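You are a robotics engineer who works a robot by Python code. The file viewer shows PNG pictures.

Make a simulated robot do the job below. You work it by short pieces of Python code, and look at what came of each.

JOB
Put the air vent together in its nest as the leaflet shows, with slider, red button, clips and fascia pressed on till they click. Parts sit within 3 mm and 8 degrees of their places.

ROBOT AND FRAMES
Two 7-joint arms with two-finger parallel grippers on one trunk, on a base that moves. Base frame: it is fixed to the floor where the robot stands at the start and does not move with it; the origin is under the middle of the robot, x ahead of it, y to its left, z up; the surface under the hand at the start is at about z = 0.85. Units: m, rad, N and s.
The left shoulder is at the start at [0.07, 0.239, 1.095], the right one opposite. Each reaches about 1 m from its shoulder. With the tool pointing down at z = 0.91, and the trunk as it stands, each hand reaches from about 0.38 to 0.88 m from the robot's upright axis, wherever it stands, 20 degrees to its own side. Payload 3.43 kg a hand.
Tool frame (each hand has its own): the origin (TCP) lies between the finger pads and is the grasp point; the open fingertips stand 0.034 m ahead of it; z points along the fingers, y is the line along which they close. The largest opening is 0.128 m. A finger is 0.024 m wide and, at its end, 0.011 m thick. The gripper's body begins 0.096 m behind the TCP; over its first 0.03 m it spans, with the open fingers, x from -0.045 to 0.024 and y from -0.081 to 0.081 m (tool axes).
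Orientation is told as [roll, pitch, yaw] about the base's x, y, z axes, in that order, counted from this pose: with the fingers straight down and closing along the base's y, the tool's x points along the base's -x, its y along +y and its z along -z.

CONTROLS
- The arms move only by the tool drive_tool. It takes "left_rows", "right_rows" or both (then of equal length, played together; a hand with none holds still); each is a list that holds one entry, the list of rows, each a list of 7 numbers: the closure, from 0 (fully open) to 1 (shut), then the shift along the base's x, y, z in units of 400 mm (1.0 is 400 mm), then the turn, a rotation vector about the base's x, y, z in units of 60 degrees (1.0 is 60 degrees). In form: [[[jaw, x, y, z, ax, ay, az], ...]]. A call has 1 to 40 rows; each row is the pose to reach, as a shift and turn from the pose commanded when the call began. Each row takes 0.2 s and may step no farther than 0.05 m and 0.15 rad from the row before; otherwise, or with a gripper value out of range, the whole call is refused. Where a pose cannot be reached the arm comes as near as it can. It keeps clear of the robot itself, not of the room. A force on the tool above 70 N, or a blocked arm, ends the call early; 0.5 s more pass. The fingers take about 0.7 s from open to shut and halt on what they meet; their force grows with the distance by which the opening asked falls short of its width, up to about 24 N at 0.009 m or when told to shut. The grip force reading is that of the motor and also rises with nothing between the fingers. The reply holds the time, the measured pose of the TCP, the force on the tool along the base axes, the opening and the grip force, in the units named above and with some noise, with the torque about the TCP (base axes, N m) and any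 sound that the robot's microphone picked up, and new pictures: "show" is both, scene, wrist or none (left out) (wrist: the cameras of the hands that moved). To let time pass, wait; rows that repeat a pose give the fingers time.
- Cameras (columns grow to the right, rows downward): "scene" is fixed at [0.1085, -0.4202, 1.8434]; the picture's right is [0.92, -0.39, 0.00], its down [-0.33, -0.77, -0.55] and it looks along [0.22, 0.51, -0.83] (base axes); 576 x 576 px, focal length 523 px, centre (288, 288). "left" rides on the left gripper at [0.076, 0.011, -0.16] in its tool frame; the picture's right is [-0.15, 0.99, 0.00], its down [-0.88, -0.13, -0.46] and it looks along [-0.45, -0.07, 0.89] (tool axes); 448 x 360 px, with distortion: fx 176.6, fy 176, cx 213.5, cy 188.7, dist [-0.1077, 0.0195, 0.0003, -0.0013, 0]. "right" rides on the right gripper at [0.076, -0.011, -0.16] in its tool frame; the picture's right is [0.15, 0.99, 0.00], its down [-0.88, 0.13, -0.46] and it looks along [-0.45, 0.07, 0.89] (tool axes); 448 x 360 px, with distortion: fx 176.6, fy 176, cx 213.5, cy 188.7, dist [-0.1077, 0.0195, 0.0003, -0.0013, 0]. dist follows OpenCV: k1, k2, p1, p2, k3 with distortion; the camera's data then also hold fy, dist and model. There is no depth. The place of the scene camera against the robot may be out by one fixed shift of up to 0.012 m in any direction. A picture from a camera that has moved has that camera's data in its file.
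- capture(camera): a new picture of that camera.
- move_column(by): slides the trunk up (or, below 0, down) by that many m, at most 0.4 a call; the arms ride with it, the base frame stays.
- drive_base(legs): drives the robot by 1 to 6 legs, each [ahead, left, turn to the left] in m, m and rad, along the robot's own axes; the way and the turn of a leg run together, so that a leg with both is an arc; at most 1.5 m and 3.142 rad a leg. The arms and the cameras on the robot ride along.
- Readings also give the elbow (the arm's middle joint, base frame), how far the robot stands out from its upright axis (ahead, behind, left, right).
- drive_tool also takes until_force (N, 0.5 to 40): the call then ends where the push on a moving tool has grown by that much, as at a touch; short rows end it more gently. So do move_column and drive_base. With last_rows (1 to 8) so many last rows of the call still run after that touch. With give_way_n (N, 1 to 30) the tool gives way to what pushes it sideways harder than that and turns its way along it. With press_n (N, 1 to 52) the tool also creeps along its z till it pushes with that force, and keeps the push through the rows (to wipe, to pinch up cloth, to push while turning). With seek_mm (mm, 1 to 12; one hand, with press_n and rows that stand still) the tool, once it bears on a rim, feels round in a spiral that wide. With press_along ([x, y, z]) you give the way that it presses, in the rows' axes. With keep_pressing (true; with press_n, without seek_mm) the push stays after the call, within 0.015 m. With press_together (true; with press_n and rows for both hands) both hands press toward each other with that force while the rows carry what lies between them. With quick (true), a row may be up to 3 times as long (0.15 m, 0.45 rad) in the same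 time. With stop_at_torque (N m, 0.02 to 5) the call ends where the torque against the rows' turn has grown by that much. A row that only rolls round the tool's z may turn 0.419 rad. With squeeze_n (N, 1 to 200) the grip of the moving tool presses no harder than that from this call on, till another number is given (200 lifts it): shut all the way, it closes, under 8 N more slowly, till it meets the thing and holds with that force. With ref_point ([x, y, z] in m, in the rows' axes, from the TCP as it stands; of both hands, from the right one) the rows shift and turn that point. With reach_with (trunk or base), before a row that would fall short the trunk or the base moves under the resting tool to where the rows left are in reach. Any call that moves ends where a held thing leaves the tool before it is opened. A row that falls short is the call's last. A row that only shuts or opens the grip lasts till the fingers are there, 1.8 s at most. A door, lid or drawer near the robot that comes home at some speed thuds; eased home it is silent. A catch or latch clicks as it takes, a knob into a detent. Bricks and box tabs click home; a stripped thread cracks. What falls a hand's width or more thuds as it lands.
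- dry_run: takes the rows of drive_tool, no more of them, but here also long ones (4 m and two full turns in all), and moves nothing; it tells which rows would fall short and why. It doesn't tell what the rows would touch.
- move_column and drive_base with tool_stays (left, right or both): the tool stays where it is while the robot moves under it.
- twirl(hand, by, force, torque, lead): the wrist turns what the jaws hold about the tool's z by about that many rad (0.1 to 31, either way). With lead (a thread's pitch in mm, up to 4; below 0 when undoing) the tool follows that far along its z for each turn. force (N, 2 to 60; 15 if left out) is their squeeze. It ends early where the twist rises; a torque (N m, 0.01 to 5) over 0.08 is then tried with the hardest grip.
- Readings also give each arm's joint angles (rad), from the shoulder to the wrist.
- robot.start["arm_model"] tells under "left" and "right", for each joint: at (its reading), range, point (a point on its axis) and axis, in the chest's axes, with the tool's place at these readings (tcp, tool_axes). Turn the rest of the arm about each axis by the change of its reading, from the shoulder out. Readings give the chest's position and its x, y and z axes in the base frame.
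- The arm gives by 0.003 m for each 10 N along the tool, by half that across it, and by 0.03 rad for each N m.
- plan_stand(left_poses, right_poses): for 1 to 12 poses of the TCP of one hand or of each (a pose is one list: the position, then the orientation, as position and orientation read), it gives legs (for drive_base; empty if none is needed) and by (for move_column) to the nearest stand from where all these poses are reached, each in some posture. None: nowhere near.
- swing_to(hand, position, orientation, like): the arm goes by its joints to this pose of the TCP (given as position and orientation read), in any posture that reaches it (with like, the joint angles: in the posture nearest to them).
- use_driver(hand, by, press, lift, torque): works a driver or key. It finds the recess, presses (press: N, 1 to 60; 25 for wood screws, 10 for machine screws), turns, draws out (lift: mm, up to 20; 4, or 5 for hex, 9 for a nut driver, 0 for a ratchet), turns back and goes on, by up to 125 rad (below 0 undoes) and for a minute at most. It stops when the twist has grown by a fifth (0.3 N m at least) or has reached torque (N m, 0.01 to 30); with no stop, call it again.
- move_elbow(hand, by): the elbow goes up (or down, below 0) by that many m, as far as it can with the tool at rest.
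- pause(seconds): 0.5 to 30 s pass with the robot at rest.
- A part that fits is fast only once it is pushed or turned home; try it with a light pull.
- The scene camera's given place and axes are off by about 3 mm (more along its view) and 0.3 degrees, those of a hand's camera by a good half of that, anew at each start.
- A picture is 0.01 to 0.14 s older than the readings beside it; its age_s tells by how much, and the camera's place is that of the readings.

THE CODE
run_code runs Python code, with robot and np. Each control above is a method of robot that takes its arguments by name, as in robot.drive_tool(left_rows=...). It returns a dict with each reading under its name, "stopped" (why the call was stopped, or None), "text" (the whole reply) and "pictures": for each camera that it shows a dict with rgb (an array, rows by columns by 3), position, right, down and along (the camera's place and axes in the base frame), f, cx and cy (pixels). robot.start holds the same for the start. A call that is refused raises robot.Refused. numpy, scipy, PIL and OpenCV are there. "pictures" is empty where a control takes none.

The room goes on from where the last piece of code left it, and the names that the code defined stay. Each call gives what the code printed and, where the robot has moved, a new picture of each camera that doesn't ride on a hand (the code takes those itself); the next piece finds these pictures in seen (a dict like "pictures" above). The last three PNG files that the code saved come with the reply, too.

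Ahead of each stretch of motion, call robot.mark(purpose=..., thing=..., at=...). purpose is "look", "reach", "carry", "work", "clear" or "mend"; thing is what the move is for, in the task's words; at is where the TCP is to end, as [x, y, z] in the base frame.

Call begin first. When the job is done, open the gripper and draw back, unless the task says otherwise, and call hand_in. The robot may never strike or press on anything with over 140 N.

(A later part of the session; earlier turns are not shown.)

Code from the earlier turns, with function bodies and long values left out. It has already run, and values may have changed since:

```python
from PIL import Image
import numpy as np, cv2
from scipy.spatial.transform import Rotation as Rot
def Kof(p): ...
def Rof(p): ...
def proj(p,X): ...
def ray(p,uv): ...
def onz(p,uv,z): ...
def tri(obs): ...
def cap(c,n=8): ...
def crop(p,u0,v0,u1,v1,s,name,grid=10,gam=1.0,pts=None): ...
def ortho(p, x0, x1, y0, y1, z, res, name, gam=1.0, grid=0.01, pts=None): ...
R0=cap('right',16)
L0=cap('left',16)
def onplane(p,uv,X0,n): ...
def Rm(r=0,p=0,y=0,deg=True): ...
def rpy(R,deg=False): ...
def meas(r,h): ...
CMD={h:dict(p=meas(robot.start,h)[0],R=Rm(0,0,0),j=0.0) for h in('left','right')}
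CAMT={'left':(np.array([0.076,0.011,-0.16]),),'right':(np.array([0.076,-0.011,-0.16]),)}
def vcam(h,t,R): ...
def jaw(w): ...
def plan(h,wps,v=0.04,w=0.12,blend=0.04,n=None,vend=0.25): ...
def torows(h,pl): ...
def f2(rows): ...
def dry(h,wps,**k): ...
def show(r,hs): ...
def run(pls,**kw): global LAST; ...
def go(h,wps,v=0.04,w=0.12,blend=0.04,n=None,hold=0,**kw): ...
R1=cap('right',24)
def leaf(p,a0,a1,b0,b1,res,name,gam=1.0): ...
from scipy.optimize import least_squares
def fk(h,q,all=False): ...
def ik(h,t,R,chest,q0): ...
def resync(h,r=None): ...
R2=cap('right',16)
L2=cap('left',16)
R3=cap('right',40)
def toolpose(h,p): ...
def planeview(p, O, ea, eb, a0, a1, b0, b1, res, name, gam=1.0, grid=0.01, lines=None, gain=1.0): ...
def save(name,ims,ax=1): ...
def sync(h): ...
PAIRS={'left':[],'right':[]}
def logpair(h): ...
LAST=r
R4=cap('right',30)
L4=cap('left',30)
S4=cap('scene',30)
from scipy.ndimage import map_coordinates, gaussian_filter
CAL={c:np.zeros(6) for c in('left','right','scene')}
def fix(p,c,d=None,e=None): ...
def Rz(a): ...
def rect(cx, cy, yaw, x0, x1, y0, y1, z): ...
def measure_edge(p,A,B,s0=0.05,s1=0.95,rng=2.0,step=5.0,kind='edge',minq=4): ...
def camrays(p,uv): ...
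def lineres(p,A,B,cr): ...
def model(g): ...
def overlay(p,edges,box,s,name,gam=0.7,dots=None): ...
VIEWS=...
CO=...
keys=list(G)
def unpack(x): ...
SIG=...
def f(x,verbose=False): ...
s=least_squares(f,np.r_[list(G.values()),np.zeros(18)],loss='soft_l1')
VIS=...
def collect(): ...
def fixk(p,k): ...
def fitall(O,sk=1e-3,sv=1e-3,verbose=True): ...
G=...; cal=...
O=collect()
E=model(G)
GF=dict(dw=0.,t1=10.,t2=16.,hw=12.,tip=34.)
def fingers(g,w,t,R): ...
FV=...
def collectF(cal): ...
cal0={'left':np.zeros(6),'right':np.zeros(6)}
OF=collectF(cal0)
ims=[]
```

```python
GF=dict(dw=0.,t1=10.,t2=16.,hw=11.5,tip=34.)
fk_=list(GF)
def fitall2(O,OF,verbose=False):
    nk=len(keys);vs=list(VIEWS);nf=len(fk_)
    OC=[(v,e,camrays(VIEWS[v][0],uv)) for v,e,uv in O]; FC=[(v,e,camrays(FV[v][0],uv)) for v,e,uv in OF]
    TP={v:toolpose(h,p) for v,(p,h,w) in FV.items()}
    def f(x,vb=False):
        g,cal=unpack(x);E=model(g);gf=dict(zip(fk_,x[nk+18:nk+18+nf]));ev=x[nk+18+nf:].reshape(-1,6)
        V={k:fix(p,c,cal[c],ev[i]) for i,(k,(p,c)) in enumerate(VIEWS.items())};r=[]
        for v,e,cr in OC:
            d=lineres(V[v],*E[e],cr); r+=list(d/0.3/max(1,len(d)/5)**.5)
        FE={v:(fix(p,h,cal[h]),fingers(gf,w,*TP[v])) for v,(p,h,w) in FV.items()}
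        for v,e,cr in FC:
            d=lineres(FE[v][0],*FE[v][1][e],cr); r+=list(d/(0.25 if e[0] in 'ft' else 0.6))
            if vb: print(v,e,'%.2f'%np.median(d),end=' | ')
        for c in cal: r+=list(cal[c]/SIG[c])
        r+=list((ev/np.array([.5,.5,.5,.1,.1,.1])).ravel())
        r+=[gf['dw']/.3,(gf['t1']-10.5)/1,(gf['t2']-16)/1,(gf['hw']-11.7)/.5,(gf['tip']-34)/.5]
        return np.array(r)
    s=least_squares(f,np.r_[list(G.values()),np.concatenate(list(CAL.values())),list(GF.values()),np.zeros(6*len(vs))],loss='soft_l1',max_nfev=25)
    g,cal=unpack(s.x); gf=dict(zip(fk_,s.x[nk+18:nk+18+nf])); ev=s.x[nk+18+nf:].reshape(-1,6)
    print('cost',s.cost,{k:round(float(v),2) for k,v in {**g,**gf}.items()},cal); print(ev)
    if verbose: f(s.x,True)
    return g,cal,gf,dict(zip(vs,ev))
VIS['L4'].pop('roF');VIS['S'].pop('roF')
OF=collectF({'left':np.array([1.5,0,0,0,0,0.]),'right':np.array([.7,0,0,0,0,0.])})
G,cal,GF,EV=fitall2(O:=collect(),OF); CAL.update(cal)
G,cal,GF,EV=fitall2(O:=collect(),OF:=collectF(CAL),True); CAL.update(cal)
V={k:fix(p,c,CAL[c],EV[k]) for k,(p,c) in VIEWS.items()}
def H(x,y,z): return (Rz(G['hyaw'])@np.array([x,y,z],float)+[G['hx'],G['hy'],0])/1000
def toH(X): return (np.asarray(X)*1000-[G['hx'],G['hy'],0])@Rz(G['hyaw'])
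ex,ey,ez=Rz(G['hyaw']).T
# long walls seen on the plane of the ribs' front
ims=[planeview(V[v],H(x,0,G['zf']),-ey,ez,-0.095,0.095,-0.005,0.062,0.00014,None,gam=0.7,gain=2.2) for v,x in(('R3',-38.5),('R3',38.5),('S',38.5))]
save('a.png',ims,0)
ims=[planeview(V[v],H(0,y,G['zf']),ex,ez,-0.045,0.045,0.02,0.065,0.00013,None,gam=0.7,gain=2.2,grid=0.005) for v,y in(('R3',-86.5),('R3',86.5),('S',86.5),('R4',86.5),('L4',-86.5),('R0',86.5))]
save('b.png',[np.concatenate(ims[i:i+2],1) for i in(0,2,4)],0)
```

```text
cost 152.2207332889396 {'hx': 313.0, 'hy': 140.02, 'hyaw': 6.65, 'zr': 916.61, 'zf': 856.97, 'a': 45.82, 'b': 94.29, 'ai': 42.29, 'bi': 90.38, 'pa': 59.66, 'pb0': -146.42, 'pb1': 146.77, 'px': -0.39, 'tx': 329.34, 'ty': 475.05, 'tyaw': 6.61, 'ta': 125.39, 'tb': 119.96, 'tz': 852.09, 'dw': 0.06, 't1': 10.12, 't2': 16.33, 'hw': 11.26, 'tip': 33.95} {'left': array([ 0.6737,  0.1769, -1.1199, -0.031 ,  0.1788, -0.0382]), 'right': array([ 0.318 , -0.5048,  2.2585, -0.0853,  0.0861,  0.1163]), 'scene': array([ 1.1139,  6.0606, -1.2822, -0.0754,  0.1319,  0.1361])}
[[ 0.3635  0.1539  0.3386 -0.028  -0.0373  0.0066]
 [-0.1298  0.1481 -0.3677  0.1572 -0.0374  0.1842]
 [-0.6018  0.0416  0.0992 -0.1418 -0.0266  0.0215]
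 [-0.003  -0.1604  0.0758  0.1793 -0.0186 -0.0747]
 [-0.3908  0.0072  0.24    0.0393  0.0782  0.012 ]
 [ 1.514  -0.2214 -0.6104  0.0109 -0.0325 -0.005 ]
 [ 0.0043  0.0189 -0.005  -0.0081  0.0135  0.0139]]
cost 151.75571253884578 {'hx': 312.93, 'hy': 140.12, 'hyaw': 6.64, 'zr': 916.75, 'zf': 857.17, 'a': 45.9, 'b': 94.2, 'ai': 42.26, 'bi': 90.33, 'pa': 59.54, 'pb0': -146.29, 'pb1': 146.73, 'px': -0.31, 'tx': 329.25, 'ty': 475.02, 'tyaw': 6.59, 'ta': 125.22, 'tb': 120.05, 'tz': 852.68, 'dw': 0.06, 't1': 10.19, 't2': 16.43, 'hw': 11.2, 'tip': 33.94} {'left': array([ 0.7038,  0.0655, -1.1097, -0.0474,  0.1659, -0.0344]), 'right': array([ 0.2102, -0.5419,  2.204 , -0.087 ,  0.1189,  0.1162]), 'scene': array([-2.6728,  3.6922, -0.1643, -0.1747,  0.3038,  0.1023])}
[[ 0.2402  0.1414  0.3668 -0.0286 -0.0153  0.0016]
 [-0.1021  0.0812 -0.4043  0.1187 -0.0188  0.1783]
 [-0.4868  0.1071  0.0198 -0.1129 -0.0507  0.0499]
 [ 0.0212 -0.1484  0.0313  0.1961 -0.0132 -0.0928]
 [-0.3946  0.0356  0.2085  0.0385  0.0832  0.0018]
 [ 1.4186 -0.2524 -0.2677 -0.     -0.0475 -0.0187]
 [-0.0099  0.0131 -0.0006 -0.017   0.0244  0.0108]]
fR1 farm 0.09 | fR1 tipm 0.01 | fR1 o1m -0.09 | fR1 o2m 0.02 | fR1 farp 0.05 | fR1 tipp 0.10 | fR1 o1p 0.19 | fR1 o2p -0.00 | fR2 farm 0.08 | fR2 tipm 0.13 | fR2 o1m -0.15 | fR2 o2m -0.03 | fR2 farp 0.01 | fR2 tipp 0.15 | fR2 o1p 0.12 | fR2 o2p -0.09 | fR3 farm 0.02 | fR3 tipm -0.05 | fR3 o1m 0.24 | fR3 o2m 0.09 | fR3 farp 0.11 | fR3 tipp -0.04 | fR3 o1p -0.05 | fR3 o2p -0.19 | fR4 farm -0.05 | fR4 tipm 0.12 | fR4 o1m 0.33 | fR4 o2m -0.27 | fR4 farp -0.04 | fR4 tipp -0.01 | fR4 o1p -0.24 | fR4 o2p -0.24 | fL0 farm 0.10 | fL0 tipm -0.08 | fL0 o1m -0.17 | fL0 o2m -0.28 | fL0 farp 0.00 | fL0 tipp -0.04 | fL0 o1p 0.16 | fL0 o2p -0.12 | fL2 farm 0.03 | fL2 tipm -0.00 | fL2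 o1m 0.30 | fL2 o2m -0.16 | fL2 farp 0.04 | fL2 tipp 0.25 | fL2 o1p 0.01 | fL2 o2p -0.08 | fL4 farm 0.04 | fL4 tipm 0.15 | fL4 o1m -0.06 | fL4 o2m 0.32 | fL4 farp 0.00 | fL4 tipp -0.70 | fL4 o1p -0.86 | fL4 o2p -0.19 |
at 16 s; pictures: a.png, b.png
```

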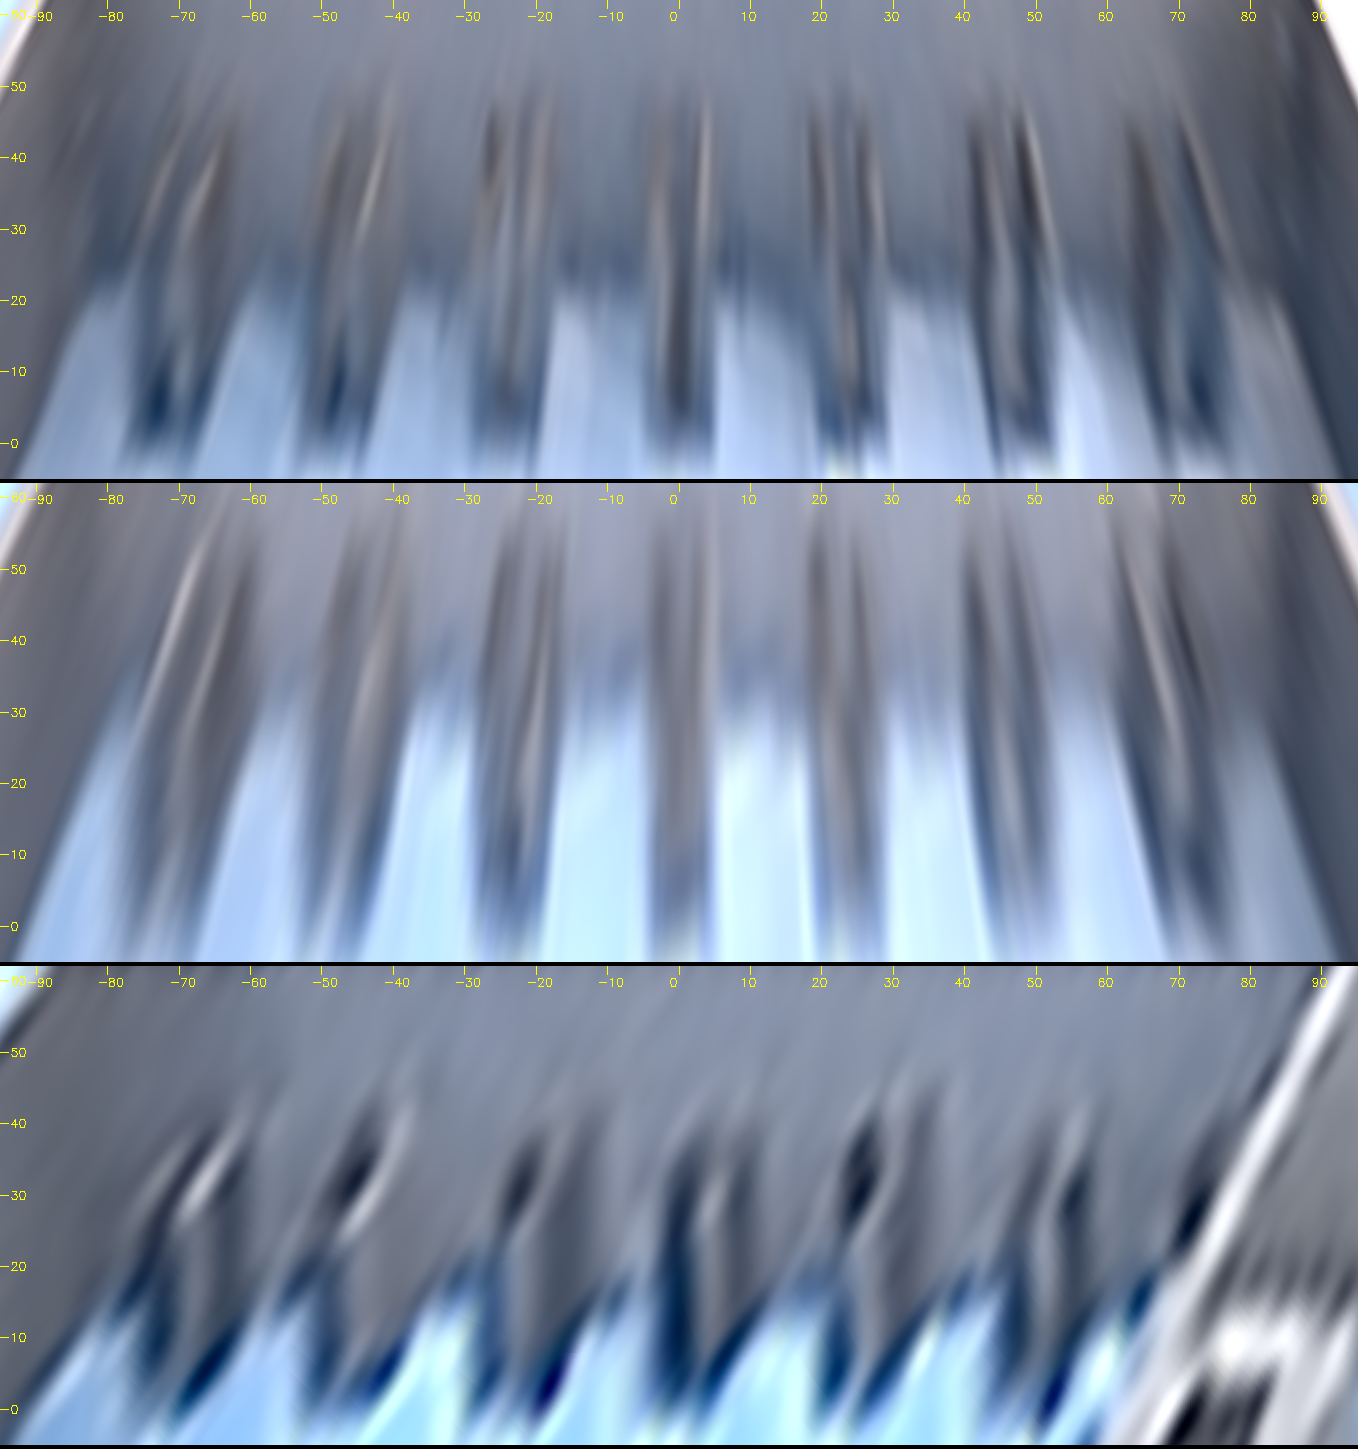

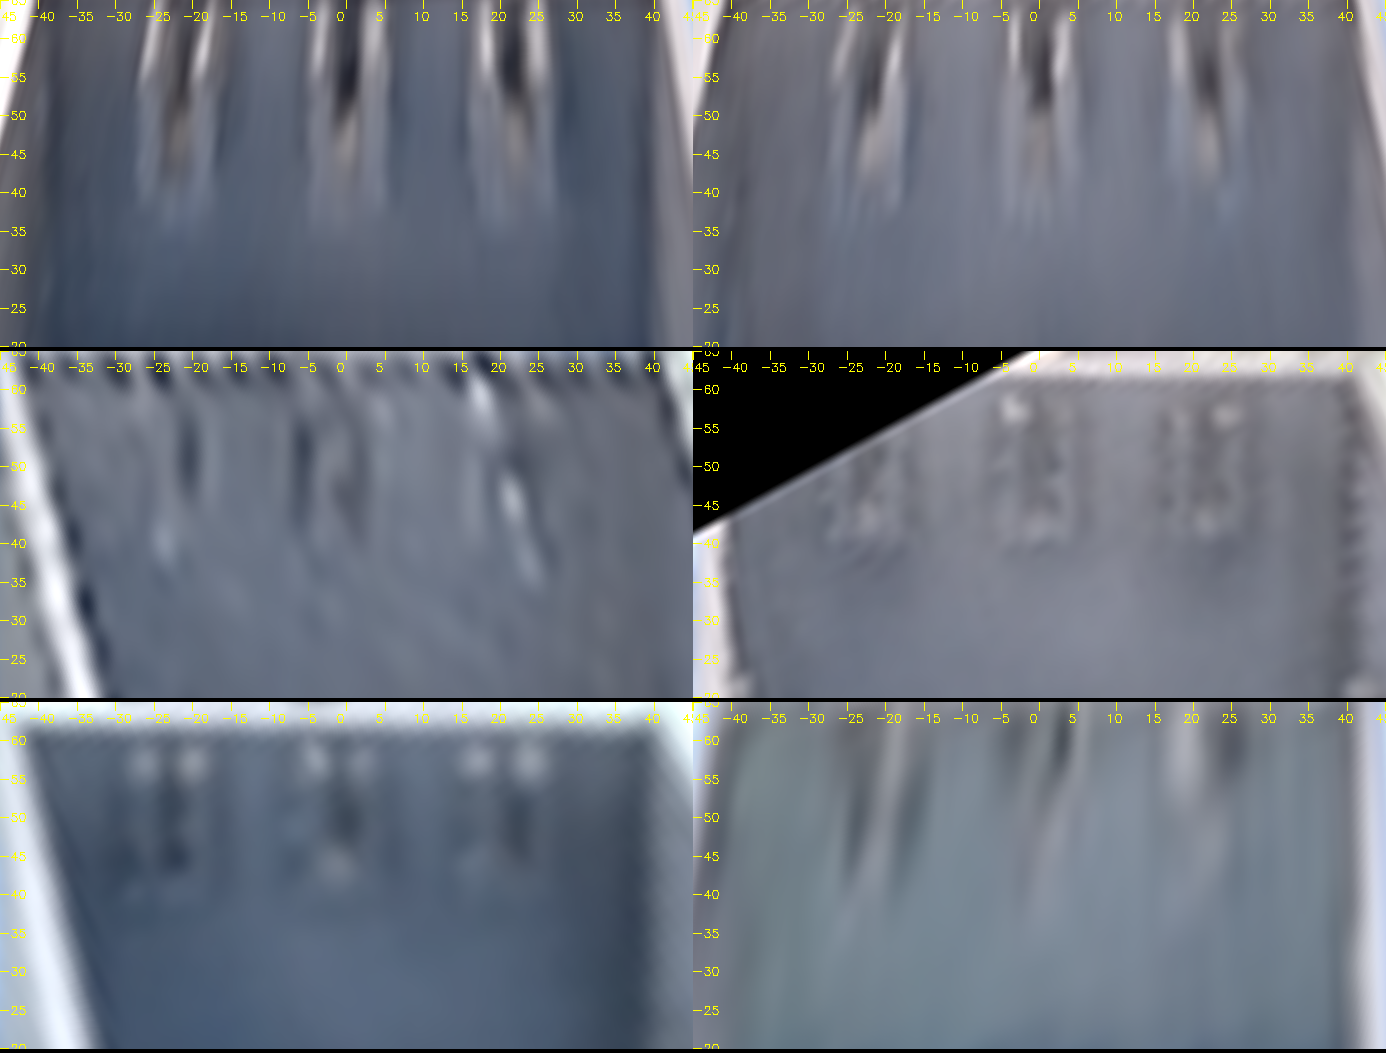

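```python
def T(x,y,z): return (Rz(G['tyaw'])@np.array([x,y,z],float)+[G['tx'],G['ty'],0])/1000
def toT(X): return (np.asarray(X)*1000-[G['tx'],G['ty'],0])@Rz(G['tyaw'])
def ttri(obs):
    X,e=tri([(V[v],uv) for v,uv in obs]); return toT(X).round(1),e
nearL=[(206.7,123.8),(227.3,120.7),(248.5,118.2),(270,115.3),(291,112.7),(311.2,110.5),(331,108.2)]
farL=[(214.7,175.3),(233.6,172.5),(252.7,169.7),None,(289.6,164.8),(308,162.5),(326.2,160.2)]
nearR3=[(403.8,80),(424.3,84.6),(445.5,88.8)]; farR3=[(375,142.4),(391.8,146.2),(408,149.6),(423.8,152.7),(439.7,155.8)]
for i in range(3): print('near',i,ttri([('L4',nearL[i]),('R3',nearR3[i])]))
for i in (0,1,2,4): print('far',i,ttri([('L4',farL[i]),('R3',farR3[i])]))
print('pins',ttri([('L4',(212.8,163)),('R3',(386.5,126.8))]),ttri([('L4',(229.6,138)),('R3',(419,104))]),ttri([('L4',(251.2,135.2)),('R3',(439.4,107.8))]))
print('bottom',ttri([('L4',(264.3,114.2)),('R0',(379,71))]))
tx_,ty_,_=Rz(G['tyaw']).T
ims=[planeview(V[v],T(0,0,887),-ty_,tx_,-0.115,0.115,-0.125,-0.02,0.00018,None) for v in('L4','R3')]
save('a.png',ims,0)
ims=[planeview(V[v],T(0,y,852.7),tx_,ez,-0.125,-0.02,-0.005,0.05,0.00012,None,grid=0.005) for v,y in(('R3',-99.5),('S',-99.5),('L4',92))]
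save('b.png',ims,0)
ims=[planeview(V[v],T(0,0,873),-ty_,tx_,-0.115,0.115,-0.01,0.125,0.00022,None) for v in('L0','R3','R0','L4')]
save('c.png',[np.concatenate(ims[i:i+2],0) for i in(0,2)],1)
```

```text
near 0 (array([-117.2,  -95.4,  882.2]), [array([0.2, 0.3]), array([ 0.1, -0.5])])
near 1 (array([-117.2,  -64. ,  882.9]), [array([0.1, 0.3]), array([ 0.1, -0.4])])
near 2 (array([-116.7,  -32.2,  883.5]), [array([0. , 0.1]), array([ 0. , -0.1])])
far 0 (array([-33.2, -96.4, 884.5]), [array([-0.1, -0.2]), array([0. , 0.2])])
far 1 (array([-33.1, -64. , 884.1]), [array([-0.1, -0.1]), array([0. , 0.2])])
far 2 (array([-33.2, -31.5, 883.8]), [array([-0.1, -0.1]), array([0. , 0.2])])
far 4 (array([-33.2,  31.5, 884.7]), [array([-0.1, -0.1]), array([0. , 0.2])])
pins (array([-57.2, -95.8, 890.3]), [array([-0. , -0.1]), array([0. , 0.1])]) (array([-93. , -64.4, 890.8]), [array([-0. , -0.1]), array([-0. ,  0.1])]) (array([-93.1, -31.7, 891.1]), [array([-0.2, -0.4]), array([-0. ,  0.5])])
bottom (array([-117.2,   -0.1,  850.3]), [array([-0.4, -0.7]), array([0.1, 0.5])])
at 16 s; pictures: a.png, b.png
```

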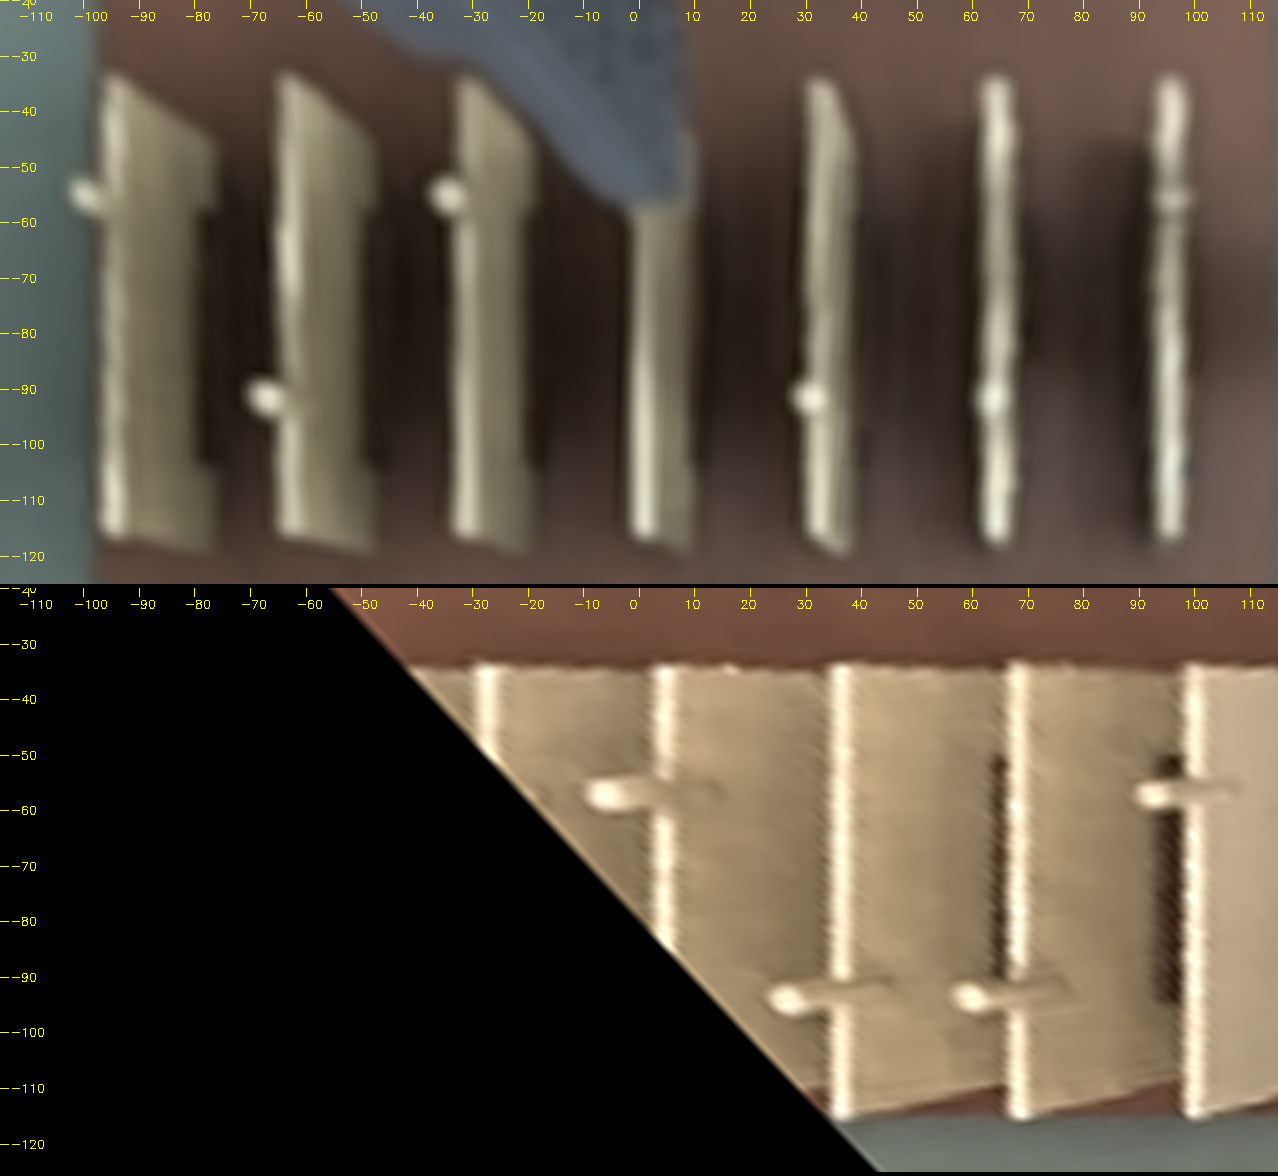

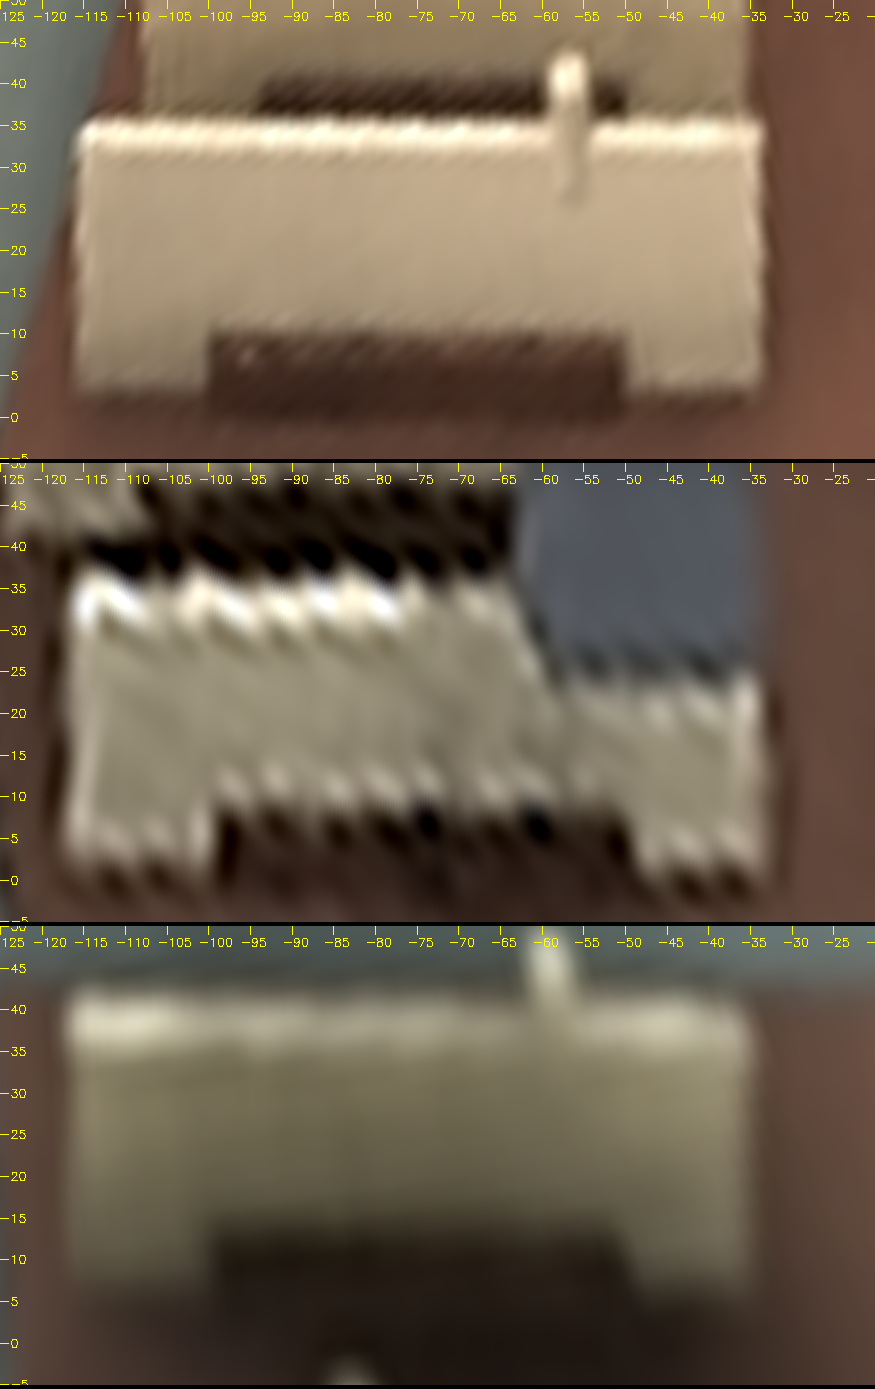

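```python
CMD['left']=dict(p=np.array([0.268,0.372,1.0]),R=Rm(0,0,6),j=0.)
LOG=[]
def snap(h,n=16):
    """averaged picture; tool pose fused from the camera's data and the last readings; camera corrected by the calibration"""
    p=cap(h,n); t,R=toolpose(h,p); t2,R2_=meas(LAST,h)
    if np.linalg.norm(t-t2)<0.003:
        t=0.35*t+0.65*t2; R=Rot.from_matrix([R,R2_]).mean().as_matrix()
    p['h']=h; p['w']=LAST[h+'_width']; p['t0']=t; p['R0']=R; p['cmd']=(CMD[h]['p'].copy(),CMD[h]['R'].copy())
    return attool(p,t,R)
def attool(p,t,R):
    q=dict(p); v=fix(vcam(p['h'],t,R),p['h'])
    for k in('position','right','down','along'): q[k]=v[k]
    q['t']=t;q['R']=R; return q
def rep(p):
    print('tool',(p['t']*1000).round(1),rpy(p['R'],True).round(2),'minus cmd',((p['t']-p['cmd'][0])*1000).round(1),np.degrees(Rot.from_matrix(p['R']@p['cmd'][1].T).as_rotvec()).round(2))
YAW=6.62
g1=T(-75,-96,905)
robot.mark(purpose='reach',thing='rear vane 1',at=g1.tolist())
r=go('left',[(g1+[0,0,0.06],Rm(0,0,YAW),jaw(0.018)),(g1+[0,0,0.028],None,None)],v=0.025)
A=snap('left'); rep(A)
vt=lambda i,z=883.5:(T(-116.5,-96+32*i,z),T(-33.5,-96+32*i,z))
overlay(A,[vt(i) for i in range(7)]+list(model(G).values()),np.array([130,90,330,230]),6.5,'a.png');
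```

```text
left p [0.2662 0.37   0.9344] rpy [-0.1  0.3  6.6] err mm [ 0.4 -1.1  1.4] F [-0.1, 0.7, 0.3] M [-0.05, 0.02, -0.02] w 0.0183 g 0.1 elb [0.0746, 0.6431, 1.1092]
   None ['clock: 18.1', "left joints allow a turn about the tool's z of: [4.189, -1.745]"]
tool [266.4 370.1 934.4] [-0.04  0.27  6.6 ] minus cmd [ 0.6 -1.   1.4] [-0.07  0.26 -0.02]
at 18 s; pictures: scene, a.png
```

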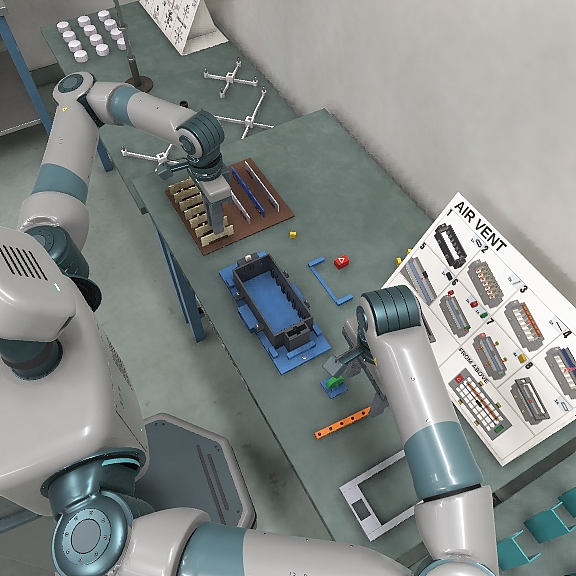

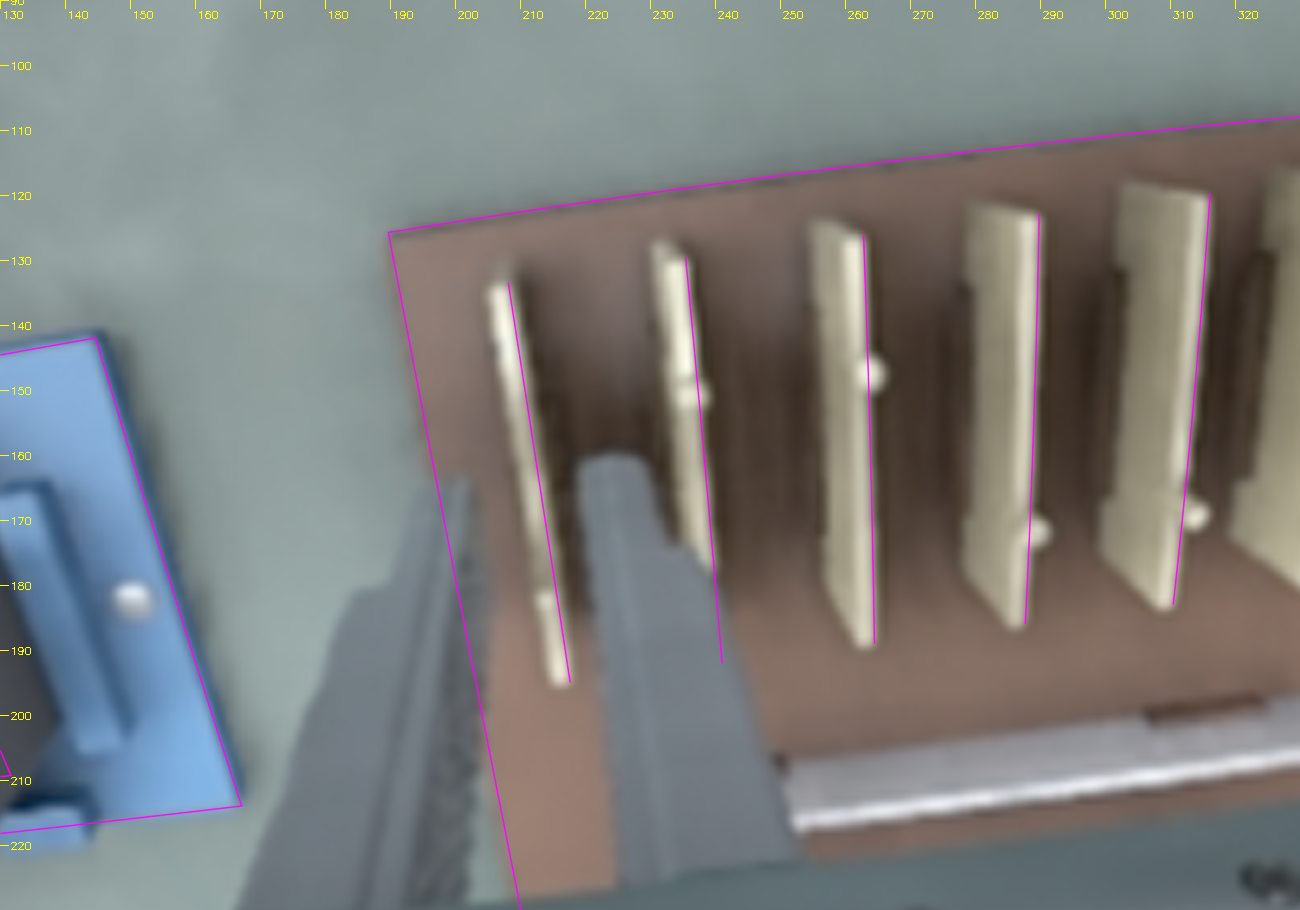

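```python
def boxc(lo,hi): return np.array([[x,y,z] for x in(lo[0],hi[0]) for y in(lo[1],hi[1]) for z in(lo[2],hi[2])],float)
def handmask(p,held=(),dil=3):
    m=np.zeros(p['rgb'].shape[:2],np.uint8); w=p['w']*500+0.7
    bs=[boxc((-12,s*w,-10),(12,s*(w+11),34)) for s in(-1,1)]+[boxc((-12,s*w,-60),(12,s*(w+17),-10)) for s in(-1,1)]+[boxc((-12,s*w,-96),(12,s*(w+17),-60)) for s in(-1,1)]+[boxc(*b) for b in held]
    for b in bs:
        uv=proj(p,p['t']+b@p['R'].T/1000); cv2.fillConvexPoly(m,cv2.convexHull(np.int32(uv.round())),1)
    body=np.array([[0,225],[120,240],[355,208],[448,208],[448,360],[0,360]]) if p['h']=='left' else np.array([[0,208],[70,208],[320,240],[448,225],[448,360],[0,360]])
    cv2.fillPoly(m,[np.int32(body)],1)
    return cv2.dilate(m,np.ones((2*dil+1,2*dil+1),np.uint8))
def hidden(p,X,boxes,to):
    o=to(p['position']); d=to(X)-o; res=np.zeros(len(X),bool)
    for lo,hi in boxes:
        with np.errstate(all='ignore'):
            t1=(np.array(lo)-o)/d;t2=(np.array(hi)-o)/d
        tn=np.minimum(t1,t2).max(1);tf=np.maximum(t1,t2).min(1); res|=(tn<tf)&(tn<0.985)&(tf>0)
    return res
def locate(p,edges,held=(),boxes=(),to=None,st=2.0,sr=0.1,rngs=(3.0,1.5,1.2),name=None,box=None,s=5,stz=None):
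    """edges: (A,B,kind). Returns the picture with the tool pose corrected."""
    m=handmask(p,held); q=p; x=np.zeros(6); t0,R0_=p['t'],p['R']
    mk=lambda x:attool(p,t0+x[:3]/1000,Rot.from_rotvec(np.radians(x[3:])).as_matrix()@R0_)
    p['cf']=p['rgbf'].astype(np.float32)
    for rng in rngs:
        O=[];q=mk(x)
        for A_,B_,kind in edges:
            n=int(np.clip(np.linalg.norm(proj(q,A_)-proj(q,B_))/5,1,40)); uvs=[]
            for k in range(n):
                X=A_+(np.array([k,k+.5,k+1])/n)[:,None]*(B_-A_); uv=proj(q,X).round().astype(int)
                if uv.min()<5 or uv[:,0].max()>442 or uv[:,1].max()>354 or m[uv[:,1],uv[:,0]].any(): continue
                if len(boxes) and hidden(q,X,boxes,to).any(): continue
                u=measure_edge(q,A_,B_,k/n,(k+1)/n,rng=rng,step=100,kind=kind,minq=3)
                if len(u): uvs.append(u[0])
            if uvs: O.append((A_,B_,np.array(uvs),camrays(q,uvs)))
        def f(x):
            q=mk(x); return np.concatenate([lineres(q,A_,B_,cr)/0.25/max(1,len(cr)/4)**.5 for A_,B_,uv,cr in O]+[x[:3]/np.array([st,st,stz or st]),x[3:]/sr])
        s_=least_squares(f,x,loss='soft_l1'); x=s_.x
    q=mk(x); cov=np.linalg.inv(s_.jac.T@s_.jac)
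    print('locate: shift',x[:3].round(2),'turn',x[3:].round(2),'sd',np.sqrt(np.diag(cov))[:3].round(2),'edge res',[round(float(np.median(lineres(q,A_,B_,cr))),1) for A_,B_,uv,cr in O])
    rep(q); q['dots']=np.concatenate([o[2] for o in O])
    if name: overlay(q,[e[:2] for e in edges],np.array(box),s,name,dots=q['dots'])
    return q
def sub(e,s0,s1,kind='edge'): return (e[0]+s0*(e[1]-e[0]),e[0]+s1*(e[1]-e[0]),kind)
TRAY=list(range(7))
def trayedges():
    E=model(G); return [sub(vt(i),.05,.95,'ridge') for i in TRAY]+[sub(E['trN'],.02,.98),sub(E['trR'],.02,.98),sub(E['trL'],.5,.98)]
A2=locate(A,trayedges(),name='a.png',box=[130,90,400,230],stz=1.0)
print(toT(A2['t']))
# rib protrusion on the end walls
ims=[planeview(V['R3'],H(0,0,914),-ey,ex,a,a+0.04,-0.045,0.045,0.0001,None,gam=0.7,gain=2,grid=0.002*2.5) for a in(-0.11,0.07)]
ims+=[planeview(V['R0'],H(0,0,914),-ey,ex,0.07,0.11,-0.045,0.045,0.0001,None,gam=0.7,gain=1.5,grid=0.005)]
save('b.png',ims)
```

```text
locate: shift [ 0.09  1.68 -0.26] turn [ 0.07 -0.03  0.06] sd [0.24 0.12 0.29] edge res [-0.0, -0.1, 0.0, 0.1, 0.0, -0.0, -0.0, -0.0, -0.1, 0.1]
tool [266.5 371.8 934.1] [0.02 0.23 6.65] minus cmd [0.7 0.7 1.1] [-0.    0.23  0.03]
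[-74.1892 -95.3857 934.0991]
at 18 s; pictures: a.png, b.png
```

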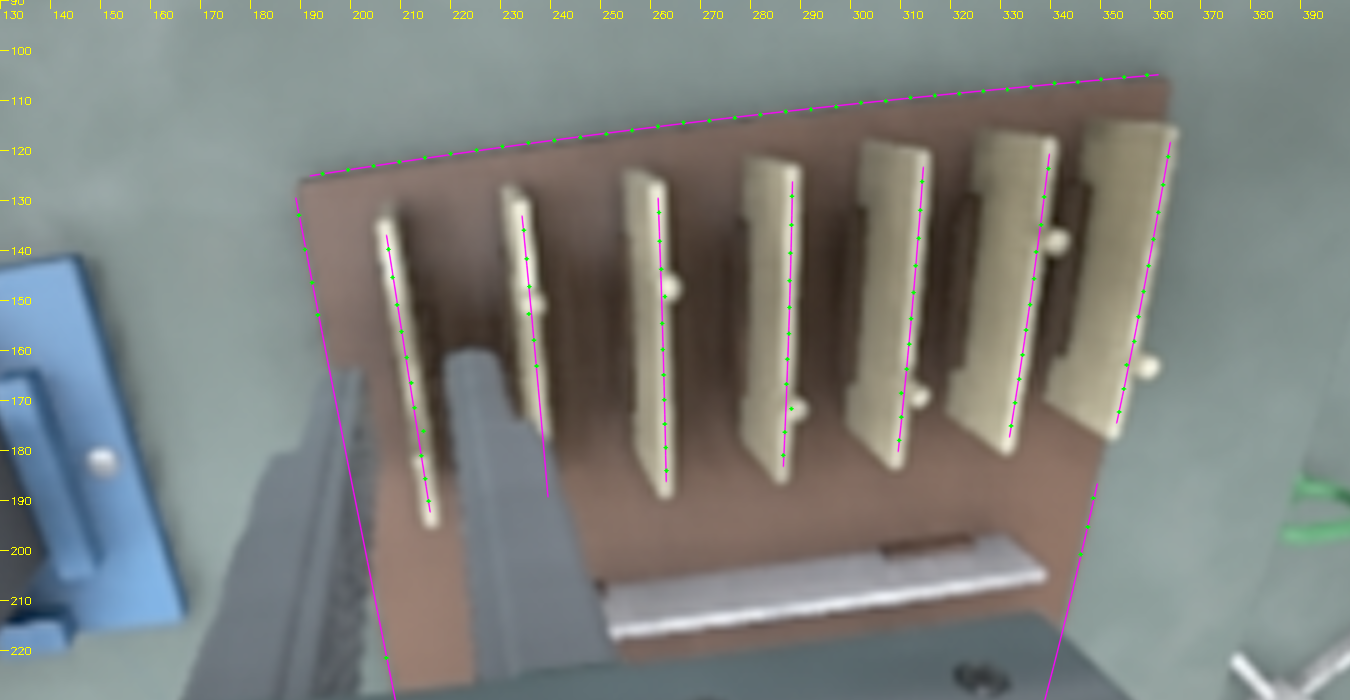

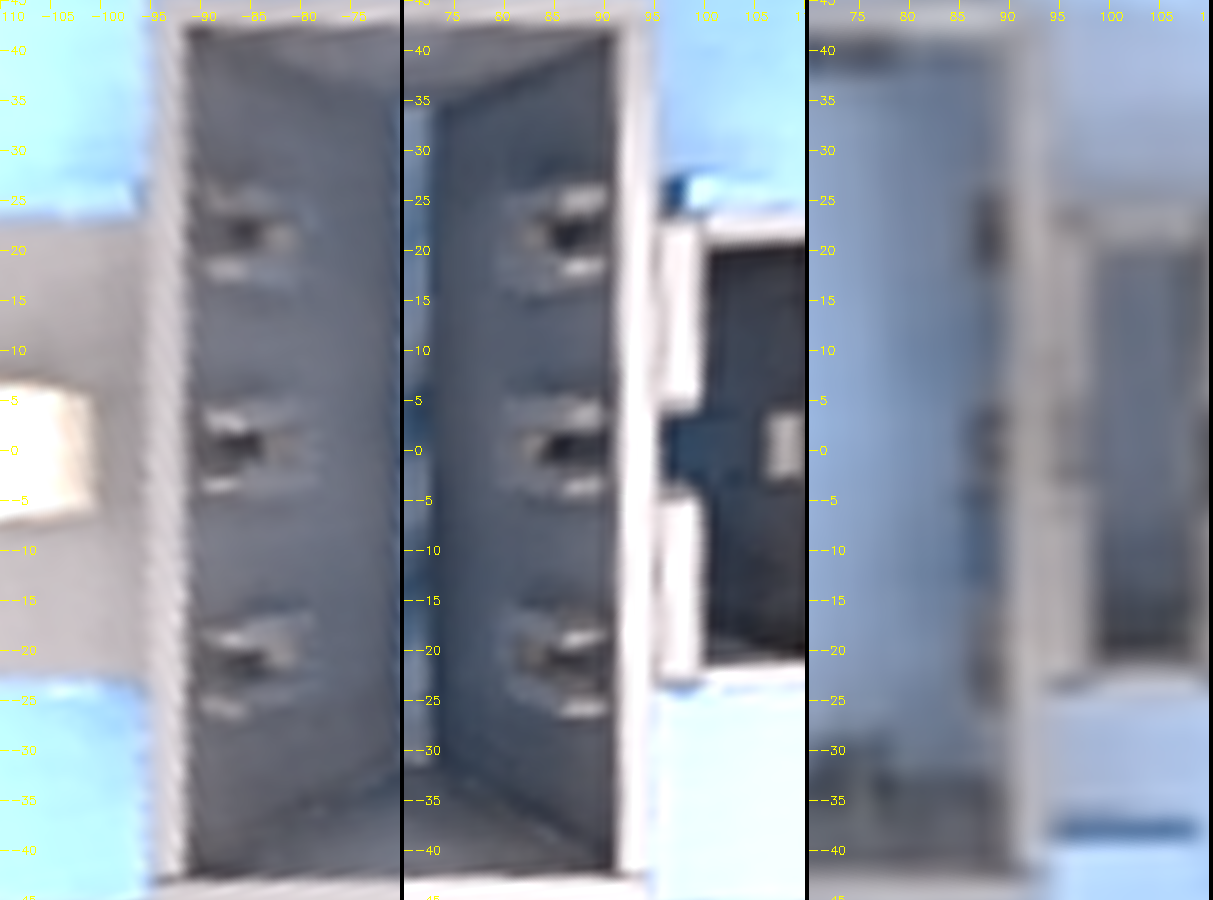

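```python
def offs(q):
    return q['t']-q['cmd'][0], q['R']@q['cmd'][1].T
def corr(q,t,R):
    e,ER=offs(q); return np.array(t)-e, ER.T@R
t,R=corr(A2,g1,Rm(0,0,YAW))
pl=plan('left',[(t,R,None)],v=0.015); pl+=[(t,R,1.0)]*2
r=run({'left':pl})
B=snap('left'); B=locate(B,trayedges()[1:],stz=1.0); print(toT(B['t']))
crop(B,170,110,270,230,9,'a.png');
```

```text
left p [0.2654 0.3698 0.9036] rpy [-0.1 -0.3  6.6] err mm [ 0.4 -0.6 -0.3] F [0.2, -0.3, -0.4] M [-0.03, -0.04, 0.01] w 0.0018 g 23.9 elb [0.0676, 0.646, 1.1002]
   None ['clock: 20.0', "left joints allow a turn about the tool's z of: [4.189, -1.745]"]
locate: shift [-0.57  1.49  0.46] turn [ 0.06 -0.01  0.04] sd [0.2  0.1  0.26] edge res [-0.1, 0.0, -0.0, -0.0, -0.1, 0.0, -0.0, -0.1, -0.0]
tool [264.7 371.4 904.5] [ 0.03 -0.3   6.66] minus cmd [-0.3  1.   0.6] [ 0.07 -0.07  0.07]
[-76.0186 -95.5415 904.5127]
at 20 s; pictures: scene, a.png
```

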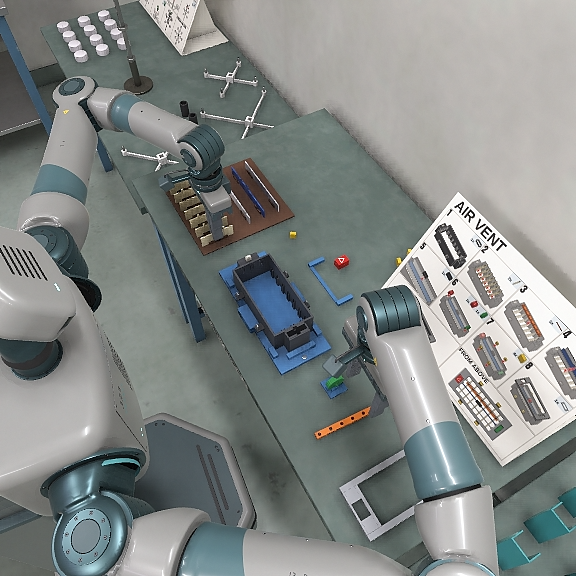

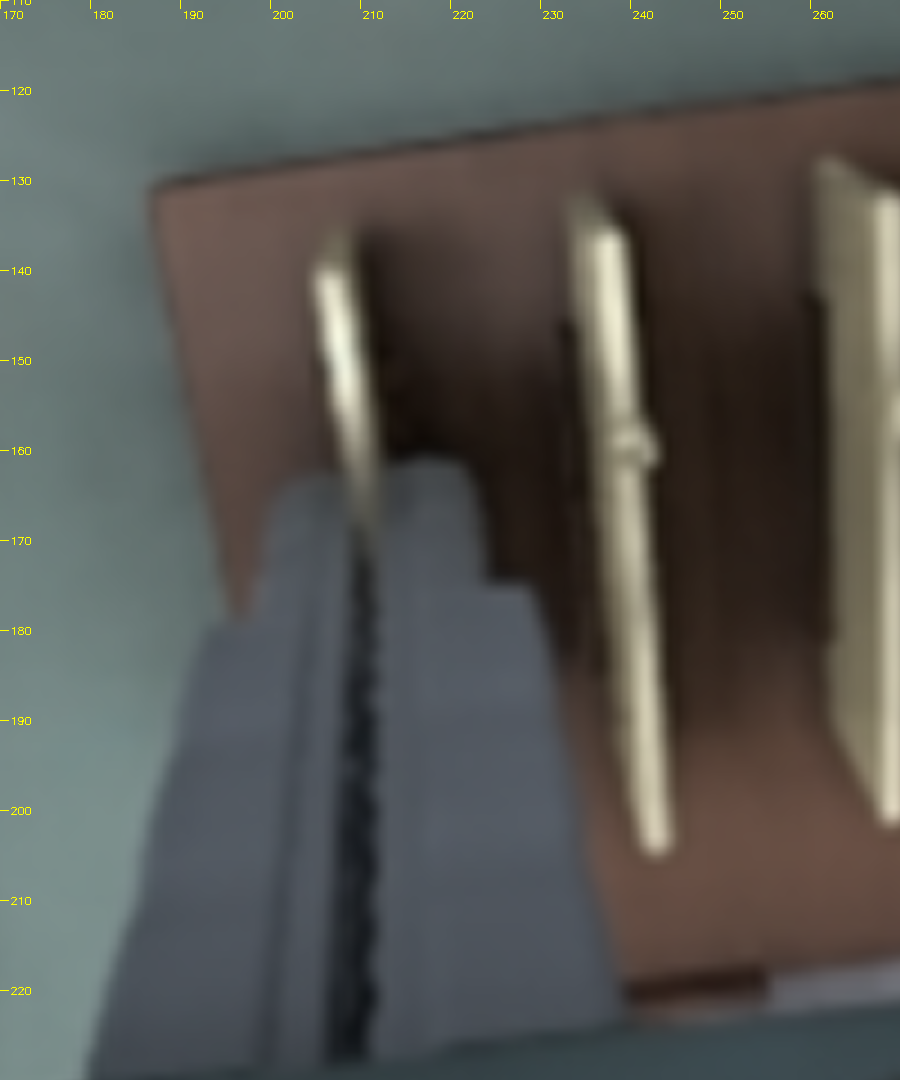

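```python
def inhand(q,X): return (np.asarray(X)-q['t'])@q['R']*1000
def fromhand(q,x): return q['t']+np.asarray(x,float)@q['R'].T/1000
cen=inhand(B,T(-75,-96,883.5)); print('top centre in hand',cen,'ends',inhand(B,vt(0)))
robot.mark(purpose='carry',thing='rear vane 1',at=H(0,72,912).tolist())
Rw=Rm(0,0,G['hyaw'])
hov=H(-cen[0]*-1,72,975)-np.array([0.0,0.001,0.0007])
p0=CMD['left']['p']
r=go('left',[(p0+[0,0,0.02],None,None),(p0+[0.004,-0.015,0.085],None,None),(hov+[0,0.005,0.016],Rw,None),(hov,Rw,None)],v=0.03,blend=0.04)
def housedges():
    E=model(G); return [sub(E[k],.04,.96) for k in('riN','riF','riL','riR','roN')]+[sub(E['flL'],.08,.92),sub(E['flR'],.08,.92)]+[sub(E['roF'],.04,.96)]
def hboxes():
    z0,z1=G['zf'],G['zr']-.3; a,b,ai,bi=45.3,93.6,42.6,90.7
    return [((-a,-b,z0),(-ai,b,z1)),((ai,-b,z0),(a,b,z1)),((-a,bi,z0),(a,b,z1)),((-a,-b,z0),(a,-bi,z1))]
HV=[((-42,-2,20),(42,2,53))]
C=snap('left'); C=locate(C,housedges(),HV,hboxes(),toH,stz=1.0); print(toH(C['t']))
def vanelines(q,c,L=41.5,hh=30):
    P=fromhand(q,[[c[0]-L,0,c[2]],[c[0]+L,0,c[2]],[c[0]+L,0,c[2]+hh],[c[0]-L,0,c[2]+hh]]); return [(P[i],P[(i+1)%4]) for i in range(4)]
overlay(C,[e[:2] for e in housedges()]+vanelines(C,cen),np.array([50,90,290,230]),5.5,'a.png',dots=C['dots'])
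crop(C,185,115,245,185,14,'b.png',gam=0.7,pts=[l[0] for l in vanelines(C,cen)]);
print(toH(np.array([l[0] for l in vanelines(C,cen)])))
```

```text
top centre in hand [-0.9066 -0.4722 21.0176] ends [[ 40.5928  -0.4187  20.7976]
 [-42.406   -0.5257  21.2375]]
left p [0.3031 0.2103 0.9749] rpy [-0.1  0.2  6.6] err mm [-0.6 -0.2  0.6] F [-0.5, 0.1, 0.0] M [0.03, 0.02, -0.01] w 0.0018 g 24.0 elb [0.2377, 0.5372, 1.1547]
   None ['clock: 22.5', "left joints allow a turn about the tool's z of: [4.538, -1.396]"]
locate: shift [-0.14  0.65  1.31] turn [-0.03 -0.02  0.11] sd [0.23 0.23 0.37] edge res [0.4, 0.2, 0.1, 0.0, -0.2, -0.2, -0.1, -0.1]
tool [303.3 210.6 976.7] [-0.14  0.19  6.69] minus cmd [-0.4  0.1  2.4] [-0.16  0.17  0.05]
[ -1.4364  71.1561 976.6932]
[[ 40.9006  71.1399 955.5356]
 [-42.099   71.0722 955.8101]
 [-42.1981  70.9997 925.8103]
 [ 40.8014  71.0675 925.5359]]
at 22 s; pictures: scene, a.png, b.png
```

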